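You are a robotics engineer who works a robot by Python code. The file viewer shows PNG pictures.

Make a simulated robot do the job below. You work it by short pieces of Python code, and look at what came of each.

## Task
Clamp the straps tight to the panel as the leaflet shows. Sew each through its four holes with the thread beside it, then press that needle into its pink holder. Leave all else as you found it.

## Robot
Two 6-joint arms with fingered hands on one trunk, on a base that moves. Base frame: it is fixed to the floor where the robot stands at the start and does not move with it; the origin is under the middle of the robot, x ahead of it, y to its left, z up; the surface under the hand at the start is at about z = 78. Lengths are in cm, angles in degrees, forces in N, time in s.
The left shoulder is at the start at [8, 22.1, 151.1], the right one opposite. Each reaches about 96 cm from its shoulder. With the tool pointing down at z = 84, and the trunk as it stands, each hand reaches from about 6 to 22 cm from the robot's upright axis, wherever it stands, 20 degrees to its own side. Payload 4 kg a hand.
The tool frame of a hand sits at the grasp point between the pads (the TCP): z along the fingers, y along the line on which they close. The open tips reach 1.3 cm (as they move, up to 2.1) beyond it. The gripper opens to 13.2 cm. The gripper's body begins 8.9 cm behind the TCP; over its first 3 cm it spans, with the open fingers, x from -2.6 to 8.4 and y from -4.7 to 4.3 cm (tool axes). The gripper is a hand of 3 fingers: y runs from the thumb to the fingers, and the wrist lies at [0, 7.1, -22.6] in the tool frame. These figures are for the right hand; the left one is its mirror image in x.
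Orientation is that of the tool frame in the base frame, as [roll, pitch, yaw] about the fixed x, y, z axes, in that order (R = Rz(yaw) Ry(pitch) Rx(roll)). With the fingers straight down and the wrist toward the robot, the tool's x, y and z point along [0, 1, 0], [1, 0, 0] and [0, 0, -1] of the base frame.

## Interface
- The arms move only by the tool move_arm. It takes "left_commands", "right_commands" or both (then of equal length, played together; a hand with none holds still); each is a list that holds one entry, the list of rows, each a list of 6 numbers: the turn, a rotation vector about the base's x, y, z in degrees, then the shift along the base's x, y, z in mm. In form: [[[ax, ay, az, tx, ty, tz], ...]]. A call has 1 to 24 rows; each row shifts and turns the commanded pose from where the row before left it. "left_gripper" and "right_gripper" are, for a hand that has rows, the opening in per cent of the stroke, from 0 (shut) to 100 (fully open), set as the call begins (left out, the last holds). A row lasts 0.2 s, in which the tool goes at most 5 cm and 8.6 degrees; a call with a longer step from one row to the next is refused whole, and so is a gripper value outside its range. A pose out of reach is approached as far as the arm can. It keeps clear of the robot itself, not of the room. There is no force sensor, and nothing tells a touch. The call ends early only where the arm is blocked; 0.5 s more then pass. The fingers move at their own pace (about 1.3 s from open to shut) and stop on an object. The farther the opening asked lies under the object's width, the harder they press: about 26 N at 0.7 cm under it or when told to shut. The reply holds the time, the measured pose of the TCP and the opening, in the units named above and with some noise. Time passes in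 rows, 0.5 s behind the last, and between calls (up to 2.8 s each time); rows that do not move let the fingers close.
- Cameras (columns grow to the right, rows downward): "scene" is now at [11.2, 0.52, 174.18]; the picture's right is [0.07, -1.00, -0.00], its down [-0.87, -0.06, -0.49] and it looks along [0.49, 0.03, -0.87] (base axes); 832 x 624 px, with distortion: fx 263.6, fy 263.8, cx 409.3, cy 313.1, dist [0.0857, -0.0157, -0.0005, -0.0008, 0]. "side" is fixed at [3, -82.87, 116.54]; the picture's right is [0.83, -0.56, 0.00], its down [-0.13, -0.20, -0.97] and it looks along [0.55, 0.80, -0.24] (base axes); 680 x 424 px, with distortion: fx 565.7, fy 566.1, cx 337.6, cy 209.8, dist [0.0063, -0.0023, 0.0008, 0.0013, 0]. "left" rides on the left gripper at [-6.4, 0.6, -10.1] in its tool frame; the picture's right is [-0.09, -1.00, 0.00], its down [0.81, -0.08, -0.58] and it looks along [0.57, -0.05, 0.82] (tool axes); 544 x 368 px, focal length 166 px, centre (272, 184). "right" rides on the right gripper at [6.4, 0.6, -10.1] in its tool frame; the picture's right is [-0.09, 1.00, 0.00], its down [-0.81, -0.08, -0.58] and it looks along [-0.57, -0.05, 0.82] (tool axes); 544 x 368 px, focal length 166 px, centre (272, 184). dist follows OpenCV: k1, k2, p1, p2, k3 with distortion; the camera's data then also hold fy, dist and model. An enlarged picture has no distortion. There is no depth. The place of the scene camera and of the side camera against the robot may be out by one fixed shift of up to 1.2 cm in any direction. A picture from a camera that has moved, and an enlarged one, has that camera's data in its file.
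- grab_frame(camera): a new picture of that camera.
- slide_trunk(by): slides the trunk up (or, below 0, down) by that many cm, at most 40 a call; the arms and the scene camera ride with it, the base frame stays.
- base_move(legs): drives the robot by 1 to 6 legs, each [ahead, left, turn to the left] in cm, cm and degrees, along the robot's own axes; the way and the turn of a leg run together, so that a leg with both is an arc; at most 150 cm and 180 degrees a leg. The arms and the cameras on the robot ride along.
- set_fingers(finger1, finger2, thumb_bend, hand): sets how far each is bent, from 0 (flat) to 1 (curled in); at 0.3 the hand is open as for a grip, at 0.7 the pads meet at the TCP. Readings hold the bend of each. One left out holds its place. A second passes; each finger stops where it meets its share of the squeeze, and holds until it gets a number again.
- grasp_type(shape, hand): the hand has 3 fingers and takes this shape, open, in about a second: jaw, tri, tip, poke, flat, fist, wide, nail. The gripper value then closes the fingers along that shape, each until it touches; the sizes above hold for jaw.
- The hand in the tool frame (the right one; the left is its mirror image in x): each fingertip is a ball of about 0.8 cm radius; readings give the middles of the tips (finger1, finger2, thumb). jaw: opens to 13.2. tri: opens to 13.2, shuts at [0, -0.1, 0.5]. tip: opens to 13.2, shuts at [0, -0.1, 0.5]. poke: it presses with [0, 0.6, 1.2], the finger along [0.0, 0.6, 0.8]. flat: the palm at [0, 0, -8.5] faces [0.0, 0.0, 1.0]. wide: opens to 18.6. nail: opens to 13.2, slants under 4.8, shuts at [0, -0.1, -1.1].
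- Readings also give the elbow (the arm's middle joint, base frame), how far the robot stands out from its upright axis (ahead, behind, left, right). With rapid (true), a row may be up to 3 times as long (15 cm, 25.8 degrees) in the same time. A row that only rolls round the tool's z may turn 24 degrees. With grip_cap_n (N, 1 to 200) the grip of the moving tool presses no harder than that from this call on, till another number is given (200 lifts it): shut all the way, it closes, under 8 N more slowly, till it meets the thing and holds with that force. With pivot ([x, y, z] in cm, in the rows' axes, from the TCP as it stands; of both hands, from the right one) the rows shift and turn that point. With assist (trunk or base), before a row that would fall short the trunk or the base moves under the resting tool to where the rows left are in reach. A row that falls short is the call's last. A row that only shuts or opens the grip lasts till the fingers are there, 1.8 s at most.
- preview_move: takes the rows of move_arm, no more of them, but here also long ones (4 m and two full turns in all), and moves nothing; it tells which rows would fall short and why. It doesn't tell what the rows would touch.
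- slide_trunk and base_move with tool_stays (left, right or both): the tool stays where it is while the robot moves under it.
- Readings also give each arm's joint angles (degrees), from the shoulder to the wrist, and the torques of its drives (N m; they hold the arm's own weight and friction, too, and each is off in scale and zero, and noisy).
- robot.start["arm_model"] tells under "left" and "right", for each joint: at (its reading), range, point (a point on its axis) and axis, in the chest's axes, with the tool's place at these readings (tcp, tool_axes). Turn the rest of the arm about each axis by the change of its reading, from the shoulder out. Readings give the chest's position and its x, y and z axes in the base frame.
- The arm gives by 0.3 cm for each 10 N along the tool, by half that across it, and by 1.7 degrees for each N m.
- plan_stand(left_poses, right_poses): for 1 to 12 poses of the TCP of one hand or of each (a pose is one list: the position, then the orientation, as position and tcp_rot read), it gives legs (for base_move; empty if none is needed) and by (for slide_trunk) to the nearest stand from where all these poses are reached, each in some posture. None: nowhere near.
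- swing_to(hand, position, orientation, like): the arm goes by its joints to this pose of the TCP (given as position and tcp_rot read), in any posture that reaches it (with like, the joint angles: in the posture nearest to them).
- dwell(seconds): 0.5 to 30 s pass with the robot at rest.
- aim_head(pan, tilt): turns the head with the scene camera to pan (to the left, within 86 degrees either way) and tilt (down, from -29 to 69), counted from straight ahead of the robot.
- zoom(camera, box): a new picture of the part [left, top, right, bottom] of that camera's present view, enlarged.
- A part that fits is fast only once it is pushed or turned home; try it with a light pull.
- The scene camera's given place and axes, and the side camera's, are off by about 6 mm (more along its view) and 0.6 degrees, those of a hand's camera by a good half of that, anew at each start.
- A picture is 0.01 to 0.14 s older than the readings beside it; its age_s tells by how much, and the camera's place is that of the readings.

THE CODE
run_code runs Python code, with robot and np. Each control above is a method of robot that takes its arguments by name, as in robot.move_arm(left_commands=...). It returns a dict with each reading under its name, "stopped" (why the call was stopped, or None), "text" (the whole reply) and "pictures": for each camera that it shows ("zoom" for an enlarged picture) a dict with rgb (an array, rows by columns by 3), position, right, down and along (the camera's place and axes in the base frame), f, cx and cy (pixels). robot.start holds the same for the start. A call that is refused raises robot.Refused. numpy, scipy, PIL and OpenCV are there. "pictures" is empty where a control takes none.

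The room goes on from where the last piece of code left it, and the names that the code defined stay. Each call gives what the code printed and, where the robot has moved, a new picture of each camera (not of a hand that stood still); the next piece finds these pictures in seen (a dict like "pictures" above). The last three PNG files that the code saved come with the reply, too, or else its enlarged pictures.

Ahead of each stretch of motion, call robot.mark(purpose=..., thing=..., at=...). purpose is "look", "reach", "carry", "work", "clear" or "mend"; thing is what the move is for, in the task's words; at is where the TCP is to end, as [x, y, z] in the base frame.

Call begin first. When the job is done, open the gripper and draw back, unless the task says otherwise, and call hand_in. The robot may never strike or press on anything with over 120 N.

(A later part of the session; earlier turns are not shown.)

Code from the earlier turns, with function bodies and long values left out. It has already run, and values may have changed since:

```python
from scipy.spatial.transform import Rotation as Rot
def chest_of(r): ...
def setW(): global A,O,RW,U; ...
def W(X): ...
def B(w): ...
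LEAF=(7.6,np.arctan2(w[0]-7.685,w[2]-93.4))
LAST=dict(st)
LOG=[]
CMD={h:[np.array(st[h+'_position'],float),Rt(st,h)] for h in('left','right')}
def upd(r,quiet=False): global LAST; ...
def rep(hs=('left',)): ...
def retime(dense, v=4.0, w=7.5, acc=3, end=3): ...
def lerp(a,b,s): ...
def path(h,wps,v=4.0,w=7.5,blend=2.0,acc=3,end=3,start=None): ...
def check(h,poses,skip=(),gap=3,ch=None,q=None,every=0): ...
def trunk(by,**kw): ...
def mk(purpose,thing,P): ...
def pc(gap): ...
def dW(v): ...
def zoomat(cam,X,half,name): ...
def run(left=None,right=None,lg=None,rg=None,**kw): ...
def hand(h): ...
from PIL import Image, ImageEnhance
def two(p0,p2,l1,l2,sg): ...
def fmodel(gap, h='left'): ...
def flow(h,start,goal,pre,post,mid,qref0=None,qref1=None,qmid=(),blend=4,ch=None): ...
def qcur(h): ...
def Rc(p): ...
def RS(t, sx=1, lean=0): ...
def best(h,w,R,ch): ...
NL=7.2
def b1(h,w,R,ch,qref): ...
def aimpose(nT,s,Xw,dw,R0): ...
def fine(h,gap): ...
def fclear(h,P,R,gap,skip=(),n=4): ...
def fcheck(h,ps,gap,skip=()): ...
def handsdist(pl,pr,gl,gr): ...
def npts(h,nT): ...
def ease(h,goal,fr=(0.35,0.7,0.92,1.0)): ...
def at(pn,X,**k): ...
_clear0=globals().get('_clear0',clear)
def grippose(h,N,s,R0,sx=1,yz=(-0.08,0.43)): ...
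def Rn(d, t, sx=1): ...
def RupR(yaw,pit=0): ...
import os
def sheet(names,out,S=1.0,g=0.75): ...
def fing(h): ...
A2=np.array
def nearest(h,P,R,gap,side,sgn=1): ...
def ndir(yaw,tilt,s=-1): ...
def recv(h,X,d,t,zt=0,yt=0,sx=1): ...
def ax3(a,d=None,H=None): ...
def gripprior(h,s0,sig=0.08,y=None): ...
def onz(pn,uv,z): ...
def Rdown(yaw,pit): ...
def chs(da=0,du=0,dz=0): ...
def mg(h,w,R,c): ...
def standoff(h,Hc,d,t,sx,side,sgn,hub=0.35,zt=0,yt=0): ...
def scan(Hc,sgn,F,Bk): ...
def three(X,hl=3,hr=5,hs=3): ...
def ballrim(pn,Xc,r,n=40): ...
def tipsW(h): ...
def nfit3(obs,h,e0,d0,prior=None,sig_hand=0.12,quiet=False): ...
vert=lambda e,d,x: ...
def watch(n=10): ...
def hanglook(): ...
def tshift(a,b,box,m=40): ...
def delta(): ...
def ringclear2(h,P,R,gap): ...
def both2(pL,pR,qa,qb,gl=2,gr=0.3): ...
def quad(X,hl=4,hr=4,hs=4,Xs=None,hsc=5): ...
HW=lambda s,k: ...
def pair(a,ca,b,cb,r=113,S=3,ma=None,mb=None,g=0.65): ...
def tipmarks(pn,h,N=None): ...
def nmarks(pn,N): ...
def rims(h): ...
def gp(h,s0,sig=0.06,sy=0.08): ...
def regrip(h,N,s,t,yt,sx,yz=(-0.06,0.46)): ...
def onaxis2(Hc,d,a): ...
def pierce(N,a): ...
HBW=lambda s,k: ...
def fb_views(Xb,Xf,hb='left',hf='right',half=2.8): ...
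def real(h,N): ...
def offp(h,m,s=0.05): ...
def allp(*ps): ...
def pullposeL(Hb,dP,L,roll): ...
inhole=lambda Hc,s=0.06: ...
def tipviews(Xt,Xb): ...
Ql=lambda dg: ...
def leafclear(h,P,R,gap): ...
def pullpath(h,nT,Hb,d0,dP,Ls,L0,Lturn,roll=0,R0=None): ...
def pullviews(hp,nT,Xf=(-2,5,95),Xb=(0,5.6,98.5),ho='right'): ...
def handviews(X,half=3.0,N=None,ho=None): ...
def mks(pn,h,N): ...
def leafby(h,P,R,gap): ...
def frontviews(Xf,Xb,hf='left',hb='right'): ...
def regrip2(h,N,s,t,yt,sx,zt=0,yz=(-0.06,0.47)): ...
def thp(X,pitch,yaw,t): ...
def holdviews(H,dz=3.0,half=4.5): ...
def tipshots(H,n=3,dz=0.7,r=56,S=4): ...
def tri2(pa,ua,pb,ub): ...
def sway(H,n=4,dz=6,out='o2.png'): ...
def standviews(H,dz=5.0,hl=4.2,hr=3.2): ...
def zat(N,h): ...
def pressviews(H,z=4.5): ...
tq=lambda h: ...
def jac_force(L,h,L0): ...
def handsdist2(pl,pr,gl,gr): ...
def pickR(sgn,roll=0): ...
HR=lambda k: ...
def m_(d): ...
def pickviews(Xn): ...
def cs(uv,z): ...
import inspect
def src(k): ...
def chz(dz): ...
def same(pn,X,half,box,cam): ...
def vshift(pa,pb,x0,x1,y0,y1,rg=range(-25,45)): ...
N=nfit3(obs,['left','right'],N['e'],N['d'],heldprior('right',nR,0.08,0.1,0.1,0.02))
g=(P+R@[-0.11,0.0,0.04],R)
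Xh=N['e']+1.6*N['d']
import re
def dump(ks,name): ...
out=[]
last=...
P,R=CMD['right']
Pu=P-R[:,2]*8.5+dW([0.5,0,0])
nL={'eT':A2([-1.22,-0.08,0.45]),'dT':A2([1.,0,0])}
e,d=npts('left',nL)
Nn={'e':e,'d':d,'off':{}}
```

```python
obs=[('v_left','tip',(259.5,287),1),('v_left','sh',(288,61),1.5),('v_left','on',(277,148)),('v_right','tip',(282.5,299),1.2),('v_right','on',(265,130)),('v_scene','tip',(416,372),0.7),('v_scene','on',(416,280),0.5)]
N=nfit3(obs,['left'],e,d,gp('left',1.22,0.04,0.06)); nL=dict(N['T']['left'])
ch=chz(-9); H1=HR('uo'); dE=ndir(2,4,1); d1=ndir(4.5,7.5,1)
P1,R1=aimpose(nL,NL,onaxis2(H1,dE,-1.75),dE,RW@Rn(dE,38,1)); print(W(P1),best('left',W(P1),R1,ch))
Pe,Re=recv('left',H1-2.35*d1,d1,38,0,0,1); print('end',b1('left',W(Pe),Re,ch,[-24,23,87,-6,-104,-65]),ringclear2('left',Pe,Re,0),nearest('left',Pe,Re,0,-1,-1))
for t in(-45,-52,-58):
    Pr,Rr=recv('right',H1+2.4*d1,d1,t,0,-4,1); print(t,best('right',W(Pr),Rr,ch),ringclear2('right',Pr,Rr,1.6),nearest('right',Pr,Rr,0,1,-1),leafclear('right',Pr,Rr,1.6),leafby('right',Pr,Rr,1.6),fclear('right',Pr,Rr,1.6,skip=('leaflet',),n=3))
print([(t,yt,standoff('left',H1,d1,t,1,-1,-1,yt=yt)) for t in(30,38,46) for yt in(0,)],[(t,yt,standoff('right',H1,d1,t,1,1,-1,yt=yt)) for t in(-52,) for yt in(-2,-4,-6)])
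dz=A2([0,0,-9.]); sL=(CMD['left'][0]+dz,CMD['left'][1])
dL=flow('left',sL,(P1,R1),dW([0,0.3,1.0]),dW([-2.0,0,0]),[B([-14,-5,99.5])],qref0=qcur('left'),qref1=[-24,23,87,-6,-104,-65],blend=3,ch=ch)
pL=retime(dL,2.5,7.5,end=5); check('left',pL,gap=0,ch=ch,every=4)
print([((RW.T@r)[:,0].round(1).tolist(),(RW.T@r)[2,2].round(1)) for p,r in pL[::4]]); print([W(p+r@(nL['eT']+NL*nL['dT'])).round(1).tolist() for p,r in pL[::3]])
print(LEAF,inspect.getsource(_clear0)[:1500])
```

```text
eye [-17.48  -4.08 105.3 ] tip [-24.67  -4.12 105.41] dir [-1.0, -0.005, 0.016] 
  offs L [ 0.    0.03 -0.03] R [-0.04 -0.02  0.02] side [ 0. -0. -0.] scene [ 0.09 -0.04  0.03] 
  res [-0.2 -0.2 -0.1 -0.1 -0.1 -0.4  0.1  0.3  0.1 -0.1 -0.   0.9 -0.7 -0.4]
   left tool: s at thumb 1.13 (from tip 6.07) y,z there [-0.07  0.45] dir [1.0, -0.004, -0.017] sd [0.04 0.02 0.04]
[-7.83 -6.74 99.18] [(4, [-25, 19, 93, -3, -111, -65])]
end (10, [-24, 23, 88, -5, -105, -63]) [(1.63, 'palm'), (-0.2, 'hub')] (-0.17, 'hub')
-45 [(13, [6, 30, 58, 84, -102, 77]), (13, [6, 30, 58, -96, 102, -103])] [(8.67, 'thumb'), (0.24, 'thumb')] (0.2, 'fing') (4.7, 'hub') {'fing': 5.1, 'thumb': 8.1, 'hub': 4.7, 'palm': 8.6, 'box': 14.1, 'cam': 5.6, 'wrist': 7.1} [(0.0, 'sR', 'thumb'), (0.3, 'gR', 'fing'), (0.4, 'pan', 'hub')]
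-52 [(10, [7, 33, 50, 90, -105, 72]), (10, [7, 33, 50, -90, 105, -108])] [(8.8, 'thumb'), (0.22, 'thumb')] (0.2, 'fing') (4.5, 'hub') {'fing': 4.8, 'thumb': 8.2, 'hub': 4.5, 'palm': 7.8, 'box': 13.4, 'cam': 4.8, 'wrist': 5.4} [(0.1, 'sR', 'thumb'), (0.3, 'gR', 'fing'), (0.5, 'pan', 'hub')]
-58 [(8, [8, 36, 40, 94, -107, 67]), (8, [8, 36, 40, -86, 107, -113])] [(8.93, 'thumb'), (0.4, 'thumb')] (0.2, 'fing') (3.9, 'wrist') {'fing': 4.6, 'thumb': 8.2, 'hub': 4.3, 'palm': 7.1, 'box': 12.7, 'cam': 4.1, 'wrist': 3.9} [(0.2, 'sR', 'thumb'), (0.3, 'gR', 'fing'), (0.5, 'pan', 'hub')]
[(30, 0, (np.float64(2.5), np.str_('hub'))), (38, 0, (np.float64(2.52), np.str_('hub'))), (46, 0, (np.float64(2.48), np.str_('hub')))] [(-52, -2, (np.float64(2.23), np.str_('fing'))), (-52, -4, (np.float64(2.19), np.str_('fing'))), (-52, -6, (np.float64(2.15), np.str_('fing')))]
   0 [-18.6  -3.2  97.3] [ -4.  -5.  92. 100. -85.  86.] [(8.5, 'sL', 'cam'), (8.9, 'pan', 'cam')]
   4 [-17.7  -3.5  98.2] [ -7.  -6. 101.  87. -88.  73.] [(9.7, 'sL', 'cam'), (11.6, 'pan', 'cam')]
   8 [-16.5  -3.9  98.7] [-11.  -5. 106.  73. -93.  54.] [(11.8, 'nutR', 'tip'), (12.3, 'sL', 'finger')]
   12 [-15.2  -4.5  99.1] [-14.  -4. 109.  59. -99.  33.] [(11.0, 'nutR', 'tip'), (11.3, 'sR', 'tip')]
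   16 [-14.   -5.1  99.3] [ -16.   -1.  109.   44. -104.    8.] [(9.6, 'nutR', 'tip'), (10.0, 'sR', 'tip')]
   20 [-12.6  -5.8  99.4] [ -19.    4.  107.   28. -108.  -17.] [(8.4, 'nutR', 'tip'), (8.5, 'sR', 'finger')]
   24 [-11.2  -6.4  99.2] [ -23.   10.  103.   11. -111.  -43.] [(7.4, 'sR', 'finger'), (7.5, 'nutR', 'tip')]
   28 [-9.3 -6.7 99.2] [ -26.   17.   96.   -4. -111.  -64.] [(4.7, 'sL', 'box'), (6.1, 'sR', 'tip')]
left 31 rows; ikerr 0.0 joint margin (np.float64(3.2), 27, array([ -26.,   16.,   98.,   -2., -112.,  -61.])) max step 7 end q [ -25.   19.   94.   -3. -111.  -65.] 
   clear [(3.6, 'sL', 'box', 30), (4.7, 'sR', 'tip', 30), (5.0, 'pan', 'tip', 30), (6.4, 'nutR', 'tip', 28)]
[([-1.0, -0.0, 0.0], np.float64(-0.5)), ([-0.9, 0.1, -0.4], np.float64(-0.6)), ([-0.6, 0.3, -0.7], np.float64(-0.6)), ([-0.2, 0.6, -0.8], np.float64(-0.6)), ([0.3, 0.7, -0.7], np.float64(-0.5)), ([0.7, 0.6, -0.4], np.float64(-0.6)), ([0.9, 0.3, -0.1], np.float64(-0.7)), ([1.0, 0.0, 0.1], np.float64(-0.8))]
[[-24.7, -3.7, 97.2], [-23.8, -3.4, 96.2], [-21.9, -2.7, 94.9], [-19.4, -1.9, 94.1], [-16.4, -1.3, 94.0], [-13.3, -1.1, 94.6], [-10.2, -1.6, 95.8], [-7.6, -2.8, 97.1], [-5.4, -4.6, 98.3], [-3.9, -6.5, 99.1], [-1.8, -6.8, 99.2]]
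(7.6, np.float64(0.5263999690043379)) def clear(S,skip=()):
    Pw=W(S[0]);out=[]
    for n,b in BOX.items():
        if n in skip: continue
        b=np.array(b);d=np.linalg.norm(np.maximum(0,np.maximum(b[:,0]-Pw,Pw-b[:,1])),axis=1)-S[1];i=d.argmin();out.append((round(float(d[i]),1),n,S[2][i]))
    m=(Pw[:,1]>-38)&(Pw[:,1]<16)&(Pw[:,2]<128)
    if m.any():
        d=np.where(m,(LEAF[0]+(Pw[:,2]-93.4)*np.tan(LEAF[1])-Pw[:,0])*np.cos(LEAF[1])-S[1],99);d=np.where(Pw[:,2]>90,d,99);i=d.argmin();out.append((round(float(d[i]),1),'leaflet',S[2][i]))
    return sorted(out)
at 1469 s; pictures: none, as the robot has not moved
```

```python
P,R=CMD['right']; Pu=B([-17,-14,111.5]); mk('clear','right needle',Pu)
run(right=path('right',[(P-R[:,2]*3,R),(Pu,R)],v=2.8,blend=2,acc=2,end=3))
r=robot.grasp_type(shape='jaw',hand='right'); upd(r)
trunk(-9); ch=chest_of(LAST); print(ch[0]); fing('left')
dcL=CMD['left'][0]-hand('left')[0]; dRL=CMD['left'][1]@hand('left')[1].T; print('dcL',RW.T@dcL)
dL=flow('left',tuple(CMD['left']),(P1,R1),dW([0,0.3,1.0]),dW([-2.0,0,0]),[B([-14,-5,99.5])],qref1=[-24,23,87,-6,-104,-65],blend=3)
pL=retime(dL,2.5,7.5,end=5); check('left',pL,gap=0); fcheck('left',pL,0)
PRb,RRb=recv('right',H1+2.9*d1,d1,-52,0,-4,1); PRb=PRb-RRb[:,2]*2.2
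pR=path('right',[(B([-5,-14.2,103.5]),RRb),(B([2.8,-14.0,103.2]),RRb),(PRb,RRb)],v=1.6,blend=3,end=4); check('right',pR,gap=1.6); fcheck('right',pR,1.6); print(len(pL),len(pR),min(leafclear('right',p,r,1.6) for p,r in pR)); both2(pL,pR,qcur('left'),qcur('right'),0,1.6)
mk('carry','right needle',P1)
run(left=pL,right=pR,rg=pc(1.6)); rep(('left','right')); fing('left')
def aimviews(H,hf,hb,back=False):
    Xf=B(H+[-1.0 if not back else 0.9,0,0]); zoomat(hf,Xf,3.0,'v_'+hf); zoomat(hb,B(H+[0.9 if not back else -1.0,0,0]),2.6,'v_'+hb); zoomat('side',B(H+[-1.5,0,0]),2,'v_side'); zoomat('scene',B(H+[-2,0,0]),2,'v_scene')
    for n in('v_left','v_right','v_side','v_scene'): os.remove(n+'.png')
    pair('v_left',(272,184),'v_right',(272,184))
    im=Image.new('RGB',(1360,680)); im.paste(at('v_side',B(H+[-1.5,0.5,-0.5]),r=85,S=4),(0,0)); im.paste(at('v_scene',B(H+[-2,0.5,0]),r=56,S=6),(680,0)); im.save('o1.png')
aimviews(H1,'left','right')
```

```text
[ 11.16 -23.97 145.75]
left t 1473.8 [[-1.18, 0.52, 0.62], [1.25, 0.62, 0.56], [0.01, -0.93, 0.6]] D 1.50
dcL [ 0.    0.18 -0.02]
left 31 rows; ikerr 0.0 joint margin (np.float64(3.3), 27, array([ -26.,   16.,   98.,   -2., -112.,  -61.])) max step 7 end q [ -25.   19.   93.   -3. -110.  -65.] 
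   clear [(3.6, 'sL', 'box', 30), (4.7, 'sR', 'tip', 30), (5.0, 'pan', 'tip', 30), (6.4, 'nutR', 'tip', 28)]
  fine left [(3.5, 'sL', 'box', 30), (3.8, 'sR', 'box', 30), (4.8, 'pan', 'hub', 30), (5.1, 'gR', 'hub', 30), (5.2, 'nutR', 'thumb', 30)]
right 18 rows; ikerr 0.0 joint margin (np.float64(2.1), 7, array([  16.,   20.,   76.,   94., -113.,   88.])) max step 5 end q [   9.   34.   50.   90. -106.   74.] 
   clear [(0.9, 'sR', 'finger', 17), (1.0, 'pan', 'tip', 16), (1.3, 'gR', 'tip', 17), (14.2, 'nutR', 'tip', 1)]
  fine right [(1.0, 'pan', 'fing', 16), (1.0, 'sR', 'thumb', 17), (1.3, 'gR', 'fing', 17), (4.3, 'postR', 'fing', 17), (4.8, 'leaflet', 'hub', 16)]
31 18 (4.8, 'hub')
arms (np.float64(6.2), 'finger', 'finger') [8.3, 8.4, 8.8, 9.5, 10.3, 11.1, 11.6, 12.1, 12.8, 13.5, 14.3, 15.2, 15.8, 15.4, 14.4, 13.6, 13.0, 12.4, 11.8, 11.4, 10.9, 10.4, 10.0, 9.6, 9.3, 8.9, 8.5, 8.3, 7.6, 6.7, 6.2] 
 hands [8.6, 8.7, 9.1, 9.7, 10.5, 11.1, 11.5, 12.1, 12.7, 13.5, 14.1, 14.8, 15.2, 14.9, 14.0, 13.4, 12.9, 12.2, 11.6, 11.0, 10.6, 10.1, 9.8, 9.5, 9.2, 8.8, 8.4, 8.2, 7.6, 6.6, 6.2]
left t 1482.0 W [-7.84 -7.01 99.19] meas-cmd [-0.01 -0.27  0.01] [-0.1 -0.   0.3] gap 0.0 q [ -26.   18.   95.   -4. -111.  -64.]
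right t 1482.0 W [  2.42  -8.61 101.11] meas-cmd [ 0.17  0.03 -0.06] [-0.2  0.1  0.4] gap 1.56 q [   9.   33.   52.   90. -107.   75.]
left t 1482.0 [[-1.08, 0.14, 0.44], [1.2, 0.29, 0.46], [0.0, -0.46, 0.31]] D 0.68
at 1483 s; pictures: scene, right, left, side, o2.png, o1.png
```

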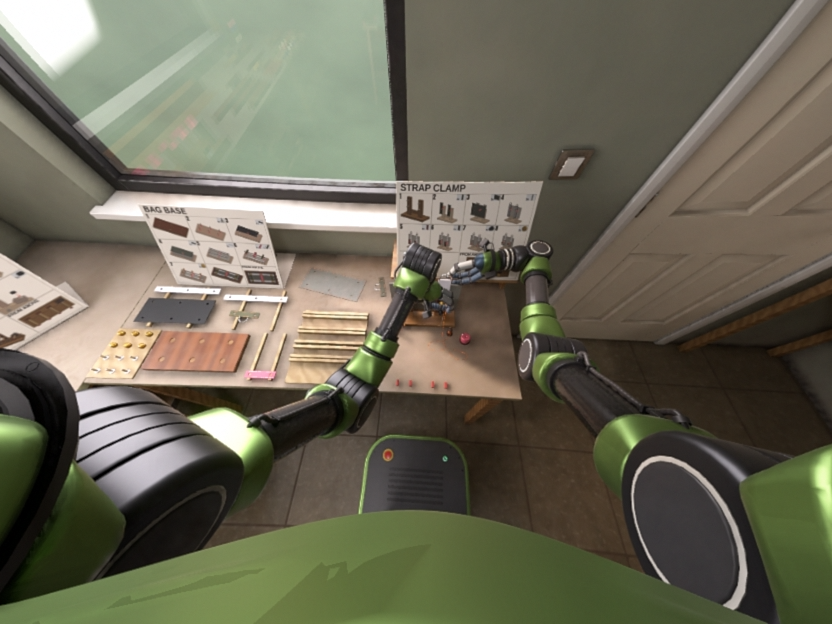

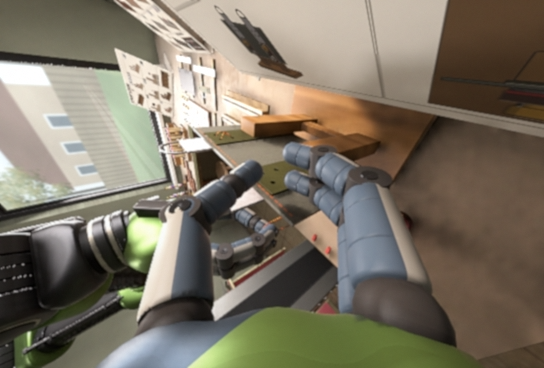

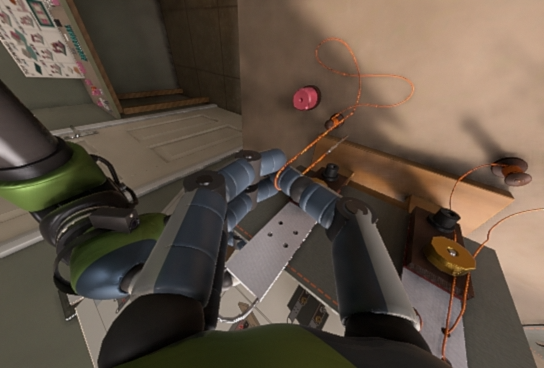

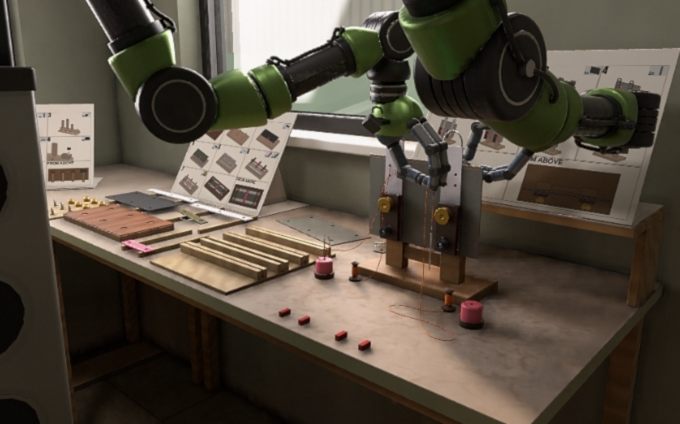

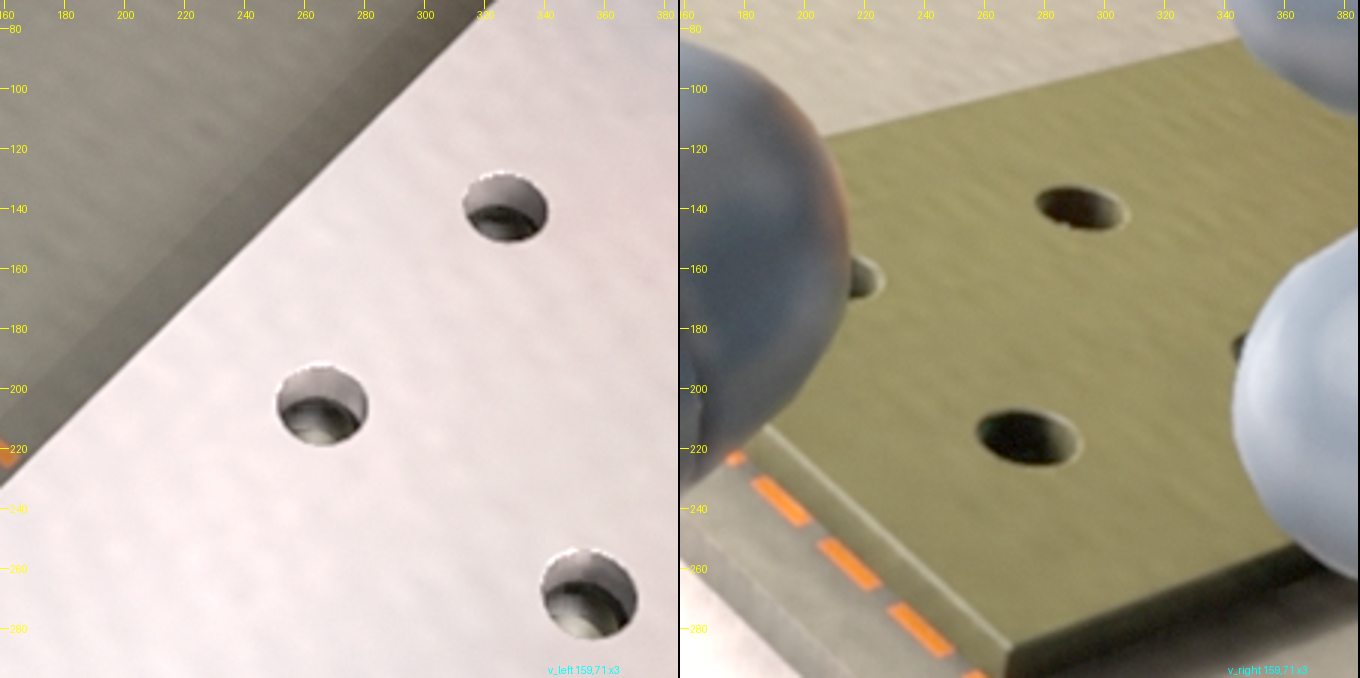

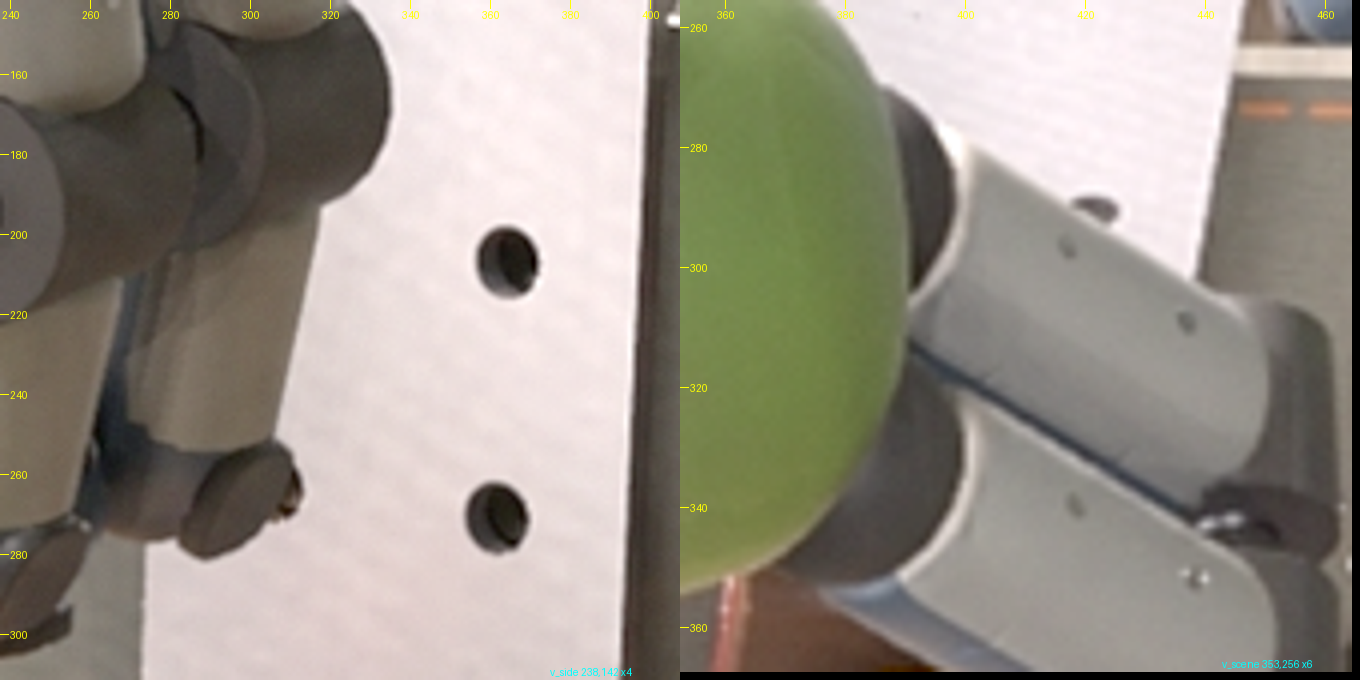

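```python
P,R=hand('left'); print(W(P)); fing('left')
zoomat('side',B([-8,-6.5,90]),12,'a_side'); zoomat('left',P+dW([0,0.5,-2]),5,'a_left'); zoomat('side',P+[0,0,-1],2,'b_side'); zoomat('right',P+[0,0,-1],3,'a_right'); zoomat('side',B([-8,-6.5,88]),4,'c_side'); zoomat('left',B([-8,-6.5,88]),5,'b_left')
[os.remove(n+'.png') for n in('a_side','a_left','b_side','a_right','c_side','b_left')]
sheet(['a_side','a_left','b_side','a_right','c_side','b_left'],'o1.png')
for L in LOG[-4:]: print(L['t'],L['left_fingertips'],W(L['left_position']))
```

```text
[-7.79 -6.97 99.22]
left t 1482.0 [[-1.08, 0.14, 0.44], [1.2, 0.29, 0.46], [0.0, -0.46, 0.31]] D 0.68
1472.1 [[-1.18, 0.52, 0.62], [1.25, 0.62, 0.56], [0.01, -0.93, 0.6]] [-18.6   -3.77 105.49]
1473.8 [[-1.18, 0.52, 0.62], [1.25, 0.62, 0.56], [0.01, -0.93, 0.6]] [-18.72  -3.72  96.51]
1478.3 [[-1.08, 0.14, 0.44], [1.2, 0.29, 0.46], [0.0, -0.46, 0.31]] [-14.09  -5.19  99.27]
1482.0 [[-1.08, 0.14, 0.44], [1.2, 0.29, 0.46], [0.0, -0.46, 0.31]] [-7.84 -7.01 99.19]
at 1483 s; pictures: o1.png
```

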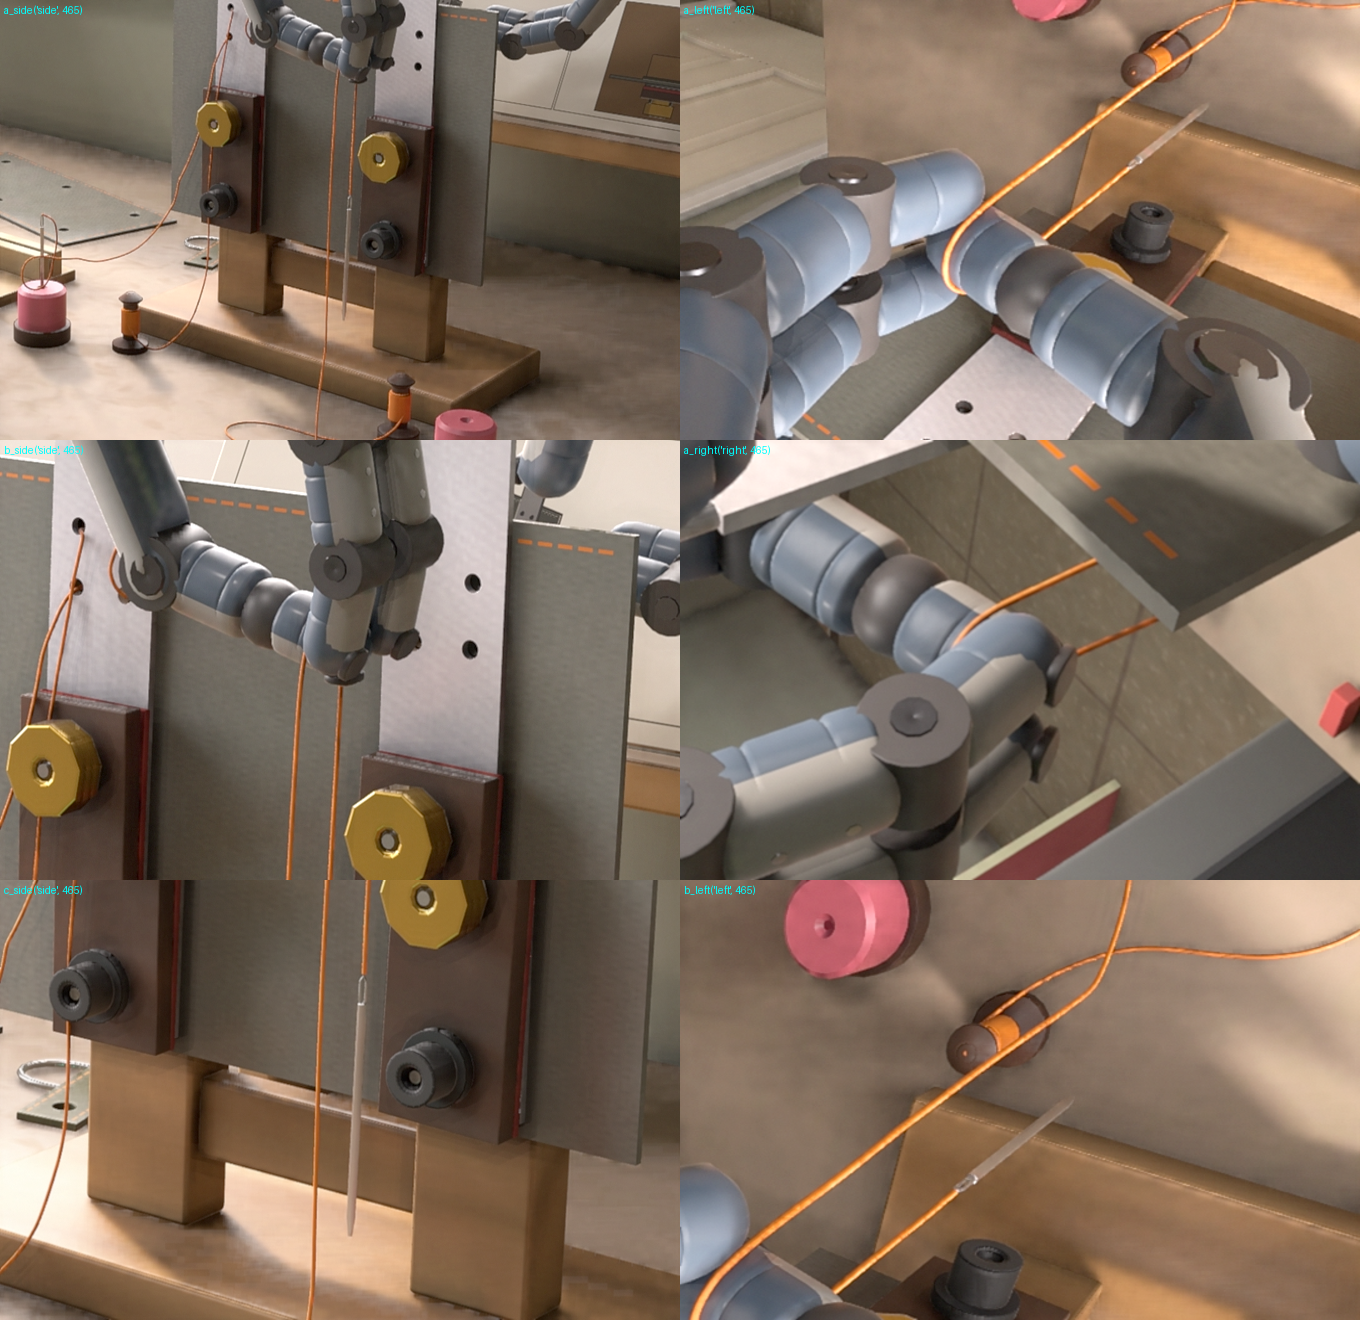

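```python
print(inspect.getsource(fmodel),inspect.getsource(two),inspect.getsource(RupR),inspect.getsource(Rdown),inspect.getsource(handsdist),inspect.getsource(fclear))
print(tri2('c_side',(361,97/1.038),'b_left',((957-680)/1.25,(1191-880)/1.196)),tri2('c_side',(351,355/1.038),'b_left',((1074-680)/1.25,(1098-880)/1.196)))
ch=chest_of(LAST)
def Rlev(yaw,sx):
    z=A2([np.cos(np.radians(yaw)),np.sin(np.radians(yaw)),0]); x=A2([0,0,1.*sx]); return RW@A2([x,np.cross(z,x),z]).T
for X in([-17,-5,94],[-17,-5,100],[-17,-12,97]):
    for yw in(30,60,90,110):
        print(X,yw,'xdown',best('right',A2(X,float),Rlev(yw,-1),ch),'xup',best('right',A2(X,float),Rlev(yw,1),ch))
R=CMD['left'][1]
for X in([-17,-5,106],[-17,-5,112],[-17,-12,109]): print(X,b1('left',A2(X,float),R,ch,qcur('left')),b1('left',A2(X,float),RS(55,1),ch,qcur('left')))
```

```text
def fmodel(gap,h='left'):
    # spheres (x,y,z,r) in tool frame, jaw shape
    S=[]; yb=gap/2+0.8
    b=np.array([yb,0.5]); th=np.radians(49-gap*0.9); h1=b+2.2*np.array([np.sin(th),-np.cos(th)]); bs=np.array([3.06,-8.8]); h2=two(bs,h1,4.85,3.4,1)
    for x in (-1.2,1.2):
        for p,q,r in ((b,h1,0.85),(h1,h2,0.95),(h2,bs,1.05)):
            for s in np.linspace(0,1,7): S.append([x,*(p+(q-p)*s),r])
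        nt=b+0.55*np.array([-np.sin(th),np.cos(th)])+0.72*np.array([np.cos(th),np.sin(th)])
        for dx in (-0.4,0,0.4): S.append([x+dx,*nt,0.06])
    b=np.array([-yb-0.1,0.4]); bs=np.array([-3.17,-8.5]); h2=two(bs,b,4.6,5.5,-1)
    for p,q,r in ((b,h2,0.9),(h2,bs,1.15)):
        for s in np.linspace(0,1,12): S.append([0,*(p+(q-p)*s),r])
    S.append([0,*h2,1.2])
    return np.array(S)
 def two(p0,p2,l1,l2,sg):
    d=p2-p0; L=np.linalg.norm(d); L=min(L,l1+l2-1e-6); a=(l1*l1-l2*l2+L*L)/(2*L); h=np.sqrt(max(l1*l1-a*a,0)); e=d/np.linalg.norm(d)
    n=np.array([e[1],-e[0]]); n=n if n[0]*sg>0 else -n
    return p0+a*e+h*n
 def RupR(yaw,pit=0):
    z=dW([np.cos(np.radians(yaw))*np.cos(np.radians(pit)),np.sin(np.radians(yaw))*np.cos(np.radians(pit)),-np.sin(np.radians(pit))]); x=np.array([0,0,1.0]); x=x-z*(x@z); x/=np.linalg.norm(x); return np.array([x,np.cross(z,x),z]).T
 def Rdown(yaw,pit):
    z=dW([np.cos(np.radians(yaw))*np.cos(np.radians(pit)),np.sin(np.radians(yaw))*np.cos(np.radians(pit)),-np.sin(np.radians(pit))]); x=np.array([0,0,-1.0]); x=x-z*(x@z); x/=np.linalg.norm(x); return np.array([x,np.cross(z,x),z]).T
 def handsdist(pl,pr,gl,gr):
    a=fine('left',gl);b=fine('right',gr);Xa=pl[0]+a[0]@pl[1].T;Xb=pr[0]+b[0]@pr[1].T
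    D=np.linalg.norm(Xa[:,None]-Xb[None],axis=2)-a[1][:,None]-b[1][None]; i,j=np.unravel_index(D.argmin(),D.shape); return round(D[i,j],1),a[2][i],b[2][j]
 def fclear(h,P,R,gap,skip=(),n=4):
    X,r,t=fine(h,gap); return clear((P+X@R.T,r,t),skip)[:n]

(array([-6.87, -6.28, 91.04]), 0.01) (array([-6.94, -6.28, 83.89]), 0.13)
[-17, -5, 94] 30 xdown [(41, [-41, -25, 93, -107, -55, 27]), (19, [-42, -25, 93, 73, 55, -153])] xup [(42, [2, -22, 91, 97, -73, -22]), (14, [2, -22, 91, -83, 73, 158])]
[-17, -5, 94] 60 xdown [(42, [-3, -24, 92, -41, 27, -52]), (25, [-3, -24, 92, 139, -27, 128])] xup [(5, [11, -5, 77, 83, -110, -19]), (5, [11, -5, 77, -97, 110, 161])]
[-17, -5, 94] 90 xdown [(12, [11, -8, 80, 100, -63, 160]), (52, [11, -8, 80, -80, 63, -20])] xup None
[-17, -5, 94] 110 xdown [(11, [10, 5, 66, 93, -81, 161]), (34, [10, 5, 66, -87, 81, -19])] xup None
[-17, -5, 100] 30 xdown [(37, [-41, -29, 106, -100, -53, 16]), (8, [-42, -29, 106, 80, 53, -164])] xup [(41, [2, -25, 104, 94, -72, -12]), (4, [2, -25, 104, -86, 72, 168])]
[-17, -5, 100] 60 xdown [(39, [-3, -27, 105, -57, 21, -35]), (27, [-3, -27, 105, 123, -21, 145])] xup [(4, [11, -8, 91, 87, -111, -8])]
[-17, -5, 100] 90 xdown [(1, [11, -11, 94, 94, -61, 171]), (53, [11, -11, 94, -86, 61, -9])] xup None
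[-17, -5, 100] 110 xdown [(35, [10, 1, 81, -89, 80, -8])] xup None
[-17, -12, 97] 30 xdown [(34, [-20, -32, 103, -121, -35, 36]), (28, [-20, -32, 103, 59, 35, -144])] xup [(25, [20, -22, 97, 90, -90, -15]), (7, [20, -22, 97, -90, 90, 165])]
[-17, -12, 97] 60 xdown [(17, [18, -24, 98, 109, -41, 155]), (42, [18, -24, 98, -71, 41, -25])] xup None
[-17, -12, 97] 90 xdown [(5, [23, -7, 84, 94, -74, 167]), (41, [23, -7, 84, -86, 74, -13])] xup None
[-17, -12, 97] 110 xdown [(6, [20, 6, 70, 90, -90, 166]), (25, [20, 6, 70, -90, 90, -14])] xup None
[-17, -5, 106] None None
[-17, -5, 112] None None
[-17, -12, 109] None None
at 1483 s; pictures: none, as the robot has not moved
```

```python
fine0=fine
def fineN(h,gap):
    m=1 if h=='right' else -1; gap=max(gap,-0.55); yb=gap/2+0.8; S=[]
    b=np.array([yb,-1.1]); th=np.radians(77-3.5*gap); h1=b+2.2*np.array([np.sin(th),-np.cos(th)]); bs=np.array([3.06,-8.8]); h2=two(bs,h1,4.85,3.4,1)
    for x in(-1.2,1.2):
        for p,q,r in((b,h1,0.85),(h1,h2,0.85),(h2,bs,1.05)):
            for s in np.linspace(0,1,7): S.append(([x,*(p+(q-p)*s)],r,'fing'))
        nt=b+0.66*np.array([-np.sin(th),np.cos(th)])+0.69*np.array([np.cos(th),np.sin(th)])
        for dx in(-0.45,0,0.45): S.append(([x+dx,*nt],0.08,'fing'))
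    for hh in(h1,h2):
        for x in(-1.95,1.95):
            for an in np.arange(0,6.2,0.785): S.append(([x,hh[0]+0.55*np.cos(an),hh[1]+0.55*np.sin(an)],0.4,'hub'))
    b=np.array([-yb-0.05,-1.25]); bs=np.array([-3.17,-8.5]); h2=two(bs,b,4.6,5.5,-1)
    for p,q,r in((b,h2,0.9),(h2,bs,1.15)):
        for s in np.linspace(0,1,12): S.append(([0,*(p+(q-p)*s)],r,'thumb'))
    S.append(([0,*h2],1.2,'thumb'))
    for dx in(-0.45,0,0.45): S.append(([dx,b[0]+0.25,b[1]+1.0],0.08,'thumb'))
    X,r,t=fine0(h,1.0); k=[i for i,x in enumerate(t) if x not in('fing','thumb','hub')]
    return np.r_[np.array([s[0] for s in S],float),X[k]],np.r_[[s[1] for s in S],r[k]],[s[2] for s in S]+[t[i] for i in k]
SHAPE={'left':'jaw','right':'jaw'}
def fine(h,gap): return fineN(h,gap) if SHAPE[h]=='nail' else fine0(h,gap)
def shape(h,s):
    r=robot.grasp_type(shape=s,hand=h); upd(r); SHAPE[h]=s
P0,R0=CMD['left']; Xt=P0+R0@[0,-1.5,-0.2]; print('thumb pt',W(Xt))
for pit in(20,28):
    R=Rot.from_rotvec(dW([0,-1,0])*np.radians(pit)).as_matrix()@R0; P=Xt+dW([-1.8,-2.6,6.0])-R@[0,-1.5,-0.2]; print(pit,W(P),b1('left',W(P),R,ch,qcur('left')),ringclear2('left',P,R,0))
PLu,RLu=P,R; pL=path('left',[(PLu,RLu)],v=0.55,w=2.5,acc=4,end=6); check('left',pL,gap=0); fcheck('left',pL,0)
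Xg=A2([-8.7,-8.9,92.4]); Rg=Rlev(100,-1); Pg=B(Xg)-Rg@[0,-0.15,-0.45]; Pp=Pg-Rg[:,2]*5.5; print(best('right',W(Pg),Rg,ch),best('right',W(Pp),Rg,ch))
SHAPE['right']='nail'; fcheck('right',[(Pg,Rg)],1.6); print(handsdist((PLu,RLu),(Pg,Rg),0,1.6)); SHAPE['right']='jaw'; fcheck('right',[(Pp,Rg)],13)
P,R=CMD['right']; Rm=lerp((P,R),(Pp,Rg),0.45)[1]
pR=path('right',[(B([2.8,-14.5,102.8]),R),(B([-4,-17,99.5]),Rm),(Pp,Rg)],v=2.4,w=7,blend=3,end=4); check('right',pR,gap=1.6,every=4); fcheck('right',pR,1.6); print(len(pL),len(pR),min(leafclear('right',p,r,1.6) for p,r in pR)); both2(pL,pR,qcur('left'),qcur('right'),0,1.6)
```

```text
thumb pt [-7.81 -5.43 98.41]
20 [ -9.89  -9.34 105.13] (11, [-34, 11, 112, -15, -104, -60]) [(10.72, 'thumb'), (7.36, 'fing')]
28 [ -9.98  -9.34 105.08] (18, [-36, 7, 115, -20, -97, -58]) [(10.83, 'thumb'), (7.54, 'fing')]
left 17 rows; ikerr 0.0 joint margin (np.float64(4.6), 0, array([ -25.,   18.,   95.,   -4., -110.,  -65.])) max step 2 end q [-36.   7. 115. -20. -97. -58.] 
   clear [(3.8, 'sL', 'box', 0), (4.7, 'sR', 'tip', 0), (5.0, 'pan', 'tip', 0), (5.9, 'gR', 'tip', 4)]
  fine left [(3.6, 'sL', 'box', 0), (3.8, 'sR', 'box', 0), (4.8, 'pan', 'hub', 0), (5.2, 'gR', 'hub', 0), (5.3, 'nutR', 'thumb', 0)]
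[(19, [14, 15, 49, 97, -75, 153]), (40, [14, 15, 49, -83, 75, -27])] [(21, [20, 21, 40, 95, -81, 151]), (34, [20, 21, 40, -85, 81, -29])]
  fine right [(1.4, 'pan', 'thumb', 0), (2.6, 'nutR', 'thumb', 0), (2.8, 'redR', 'thumb', 0), (3.2, 'sR', 'thumb', 0), (3.4, 'gR', 'thumb', 0)]
(np.float64(9.0), 'fing', 'hub')
  fine right [(1.2, 'pan', 'thumb', 0), (3.3, 'redR', 'thumb', 0), (3.4, 'gR', 'thumb', 0), (3.4, 'postR', 'thumb', 0), (3.4, 'sR', 'thumb', 0)]
   0 [  2.3  -9.4 101.4] [  10.   34.   51.   90. -107.   74.] [(1.1, 'pan', 'tip'), (1.3, 'sR', 'tip')]
   4 [  0.7 -15.2 101.8] [  16.   35.   47.   93. -109.   86.] [(3.6, 'pan', 'tip'), (3.9, 'leaflet', 'cam')]
   8 [ -3.  -16.5  99.8] [  19.   31.   47.   97. -104.  108.] [(3.7, 'leaflet', 'cam'), (4.6, 'pan', 'tip')]
   12 [ -5.4 -15.9  96.9] [ 20.  27.  43.  97. -95. 125.] [(3.7, 'leaflet', 'cam'), (4.1, 'shelf', 'cam')]
   16 [ -7.3 -14.4  93.6] [ 20.  23.  40.  96. -85. 143.] [(4.9, 'pan', 'tip'), (5.9, 'nutR', 'tip')]
right 20 rows; ikerr 0.0 joint margin (np.float64(4.6), 3, array([  15.,   36.,   48.,   91., -110.,   81.])) max step 6 end q [ 20.  21.  40.  95. -81. 151.] 
   clear [(1.1, 'pan', 'tip', 0), (1.3, 'sR', 'tip', 0), (1.9, 'gR', 'tip', 0), (3.6, 'shelf', 'cam', 11)]
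  fine right [(1.1, 'pan', 'fing', 0), (1.5, 'sR', 'thumb', 0), (1.9, 'gR', 'fing', 0), (4.0, 'shelf', 'cam', 11), (4.1, 'leaflet', 'cam', 11)]
17 20 (4.1, 'cam')
arms (np.float64(6.5), 'finger', 'finger') [6.5, 7.1, 8.2, 8.4, 8.1, 7.7, 7.3, 7.0, 6.9, 7.0, 7.2, 7.6, 8.0, 8.3, 8.6, 8.9, 9.3, 9.6, 9.8, 9.9] 
 hands [6.5, 7.0, 7.7, 7.9, 7.6, 7.3, 7.2, 6.9, 6.7, 6.7, 6.9, 7.4, 7.9, 8.1, 8.4, 8.7, 9.1, 9.4, 9.6, 9.7]
at 1483 s; pictures: none, as the robot has not moved
```

```python
R=Rot.from_rotvec(dW([0,-1,0])*np.radians(20)).as_matrix()@R0; PLu,RLu=Xt+dW([-1.9,-2.6,6.0])-R@[0,-1.5,-0.2],R
pL=path('left',[(PLu,RLu)],v=0.48,w=2.5,acc=4,end=6); print(len(pL))
mk('mend','right needle',Pp)
run(left=pL,right=pR); rep(('left','right'))
shape('right','nail')
Xn=B([-8.8,-8.9,93.5]); quad(Xn,5,5.5,5.5,Xs=Xn+[0,0,3],hsc=4)
```

```text
19
left t 1488.4 W [ -9.84  -9.54 105.14] meas-cmd [ 0.15 -0.2   0.01] [-0.   0.2 -0.1] gap 0.0 q [ -35.   11.  113.  -15. -105.  -60.]
right t 1488.4 W [ -7.73 -13.91  92.38] meas-cmd [ 0.24 -0.01 -0.02] [ 0.3 -0.1 -0.1] gap 1.56 q [ 20.  20.  41.  95. -81. 151.]
at 1491 s; pictures: scene, right, left, side, o1.png
```

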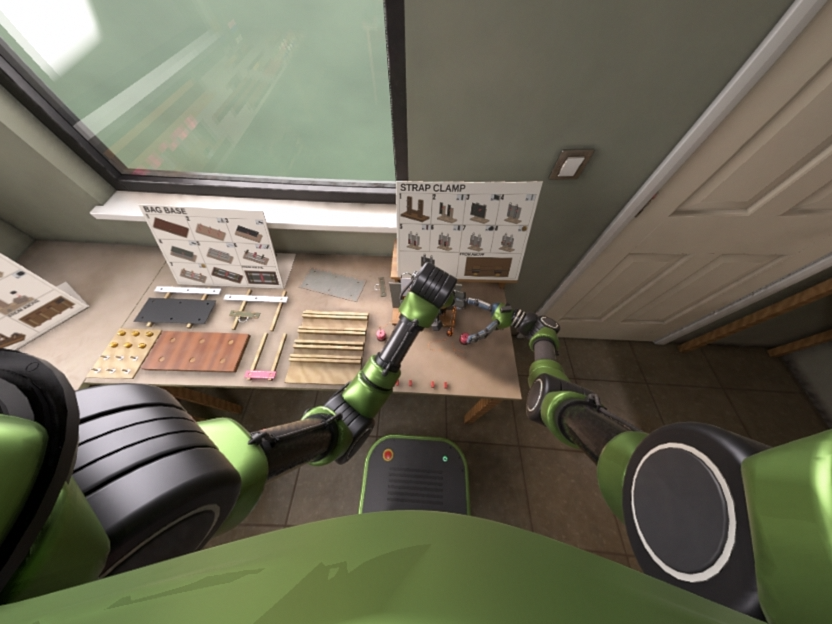

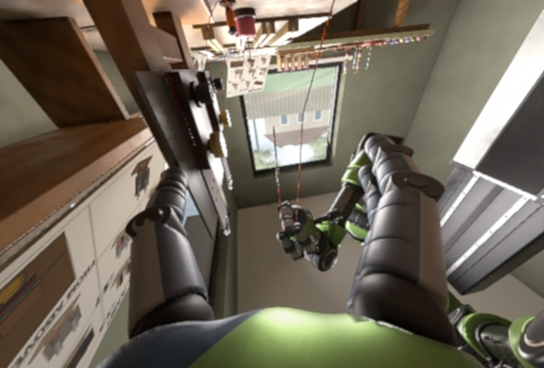

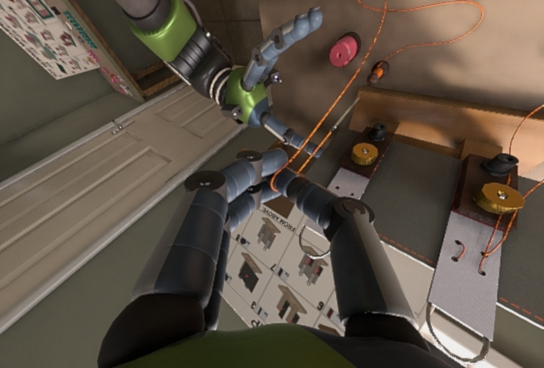

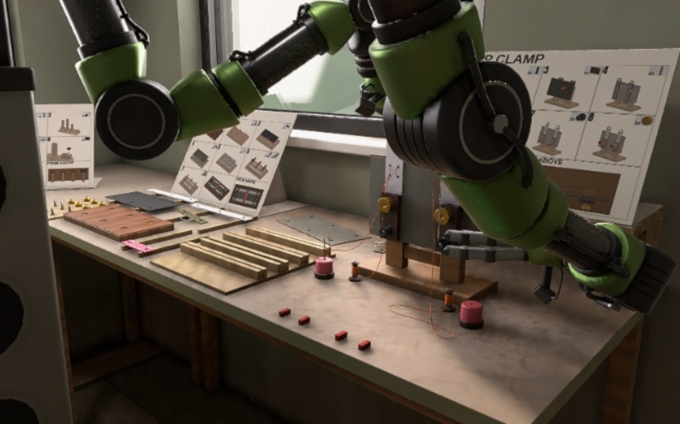

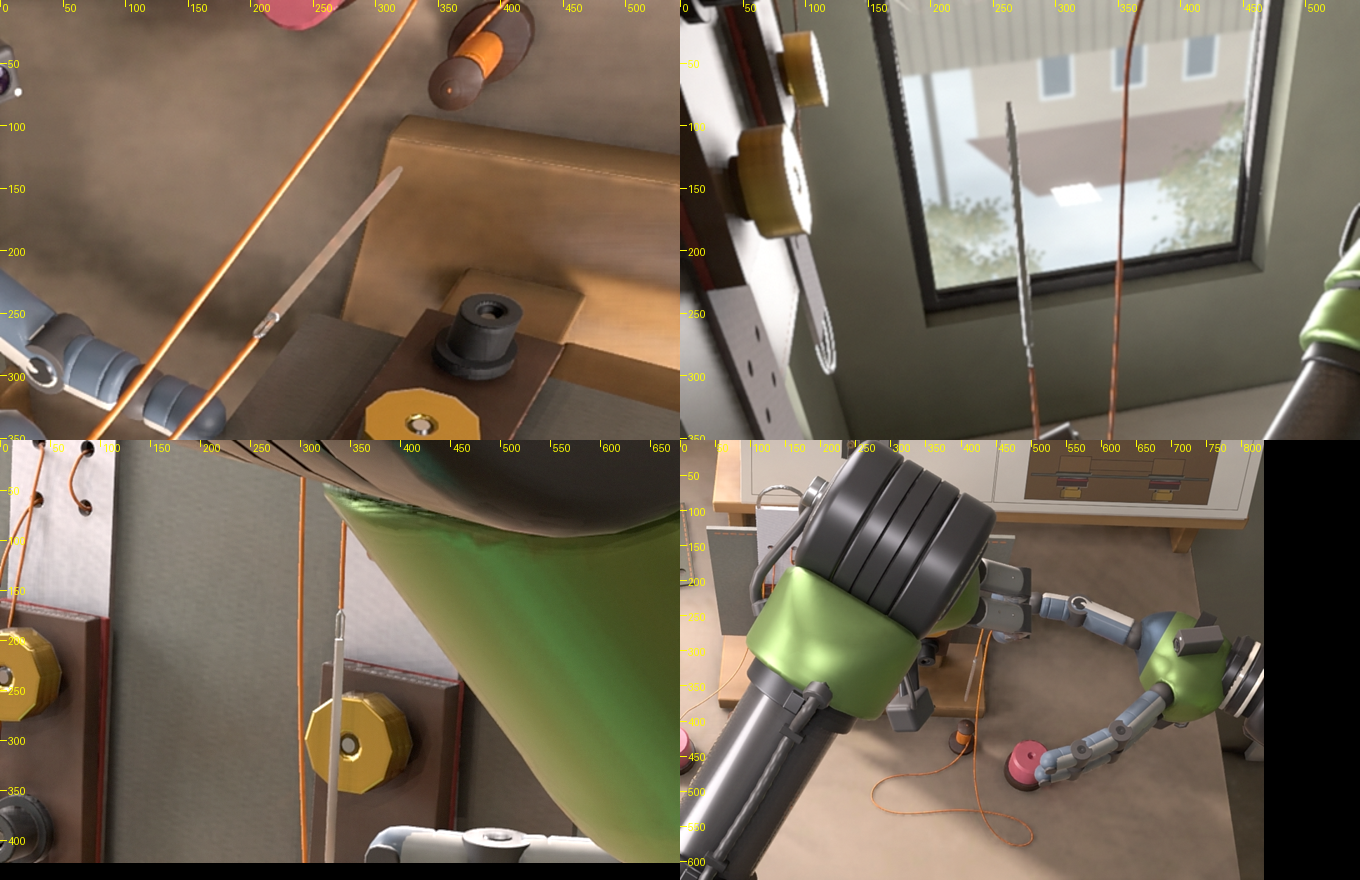

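```python
obs=[('v_left','tip',(320,134),1.5),('v_left','eye',(205,269),1.5),('v_right','tip',(263,82),1.2),('v_right','eye',(281,293),1.5),('v_side','eye',(341,168),1),('v_side','sh',(339,198),1),('v_side','on',(331,400),0.7)]
N=nfit3(obs,['right'],B([-8.8,-8.9,97]),dW([0,0,-1]))
GN=(-0.15,-0.45)
Pg,Rg=grippose('right',N,4.5,CMD['right'][1],sx=1,yz=GN); print(W(Pg))
pR=[tuple(CMD['right'])]*4+path('right',[(Pg-Rg[:,2]*2.5,Rg),(Pg,Rg)],v=0.9,blend=1,acc=2,end=5); check('right',pR,gap=1.6); fcheck('right',pR,1.6)
mk('mend','right needle',Pg); run(right=pR,rg=pc(1.3)); rep(('right',)); fing('right')
Xn=N['e']+4*N['d']; zoomat('left',Xn,3,'v_left'); zoomat('right',Xn,4,'v_right'); zoomat('side',Xn,2,'v_side'); zoomat('scene',Xn,2,'v_scene'); [os.remove(n+'.png') for n in('v_left','v_right','v_side','v_scene')]
pair('v_left',(272,184),'v_right',(272,184),ma=mks('v_left','right',N),mb=mks('v_right','right',N))
im=Image.new('RGB',(1360,680)); im.paste(at('v_side',Xn,r=170,S=2,marks=mks('v_side','right',N)),(0,0)); im.paste(at('v_scene',Xn,r=68,S=5,marks=mks('v_scene','right',N)),(680,0)); im.save('o1.png')
```

```text
eye [-8.82 -8.87 97.64] tip [-8.74 -8.85 90.44] dir [0.011, 0.002, -1.0] 
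  offs L [-0.01 -0.05  0.03] R [ 0.03  0.01 -0.02] side [-0.    0.01 -0.  ] scene [0. 0. 0.] 
  res [-0.5 -0.7  0.3  0.6 -0.7  0.   0.9 -0.1 -0.2  0.3  0.6 -0.2 -0.3]
   right tool: s at thumb 5.41 (from tip 1.79) y,z there [0.11 5.35] dir [1.0, -0.01, -0.001] sd [0.05 0.03 0.1 ]
[-9.22 -8.23 93.31]
right 14 rows; ikerr 0.0 joint margin (np.float64(16.8), 12, array([ 14.,  14.,  53.,  97., -75., 155.])) max step 3 end q [ 13.  13.  53.  97. -75. 155.] 
   clear [(1.9, 'nutR', 'tip', 12), (2.1, 'pan', 'finger', 13), (2.5, 'redR', 'finger', 13), (5.2, 'table', 'cam', 0)]
  fine right [(1.4, 'pan', 'thumb', 13), (2.6, 'nutR', 'thumb', 13), (2.7, 'redR', 'thumb', 13), (3.1, 'sR', 'thumb', 13), (3.3, 'gR', 'thumb', 13)]
right t 1496.5 W [-9.05 -8.11 93.18] meas-cmd [ 0.17  0.11 -0.13] [-0.1  0.2 -0.1] gap 1.33 q [ 14.  13.  54.  97. -75. 156.]
right t 1496.5 [[1.21, 1.35, -1.09], [-1.13, 1.42, -1.15], [-0.02, -1.61, -1.17]] D 3.00
at 1497 s; pictures: scene, right, side, o2.png, o1.png
```

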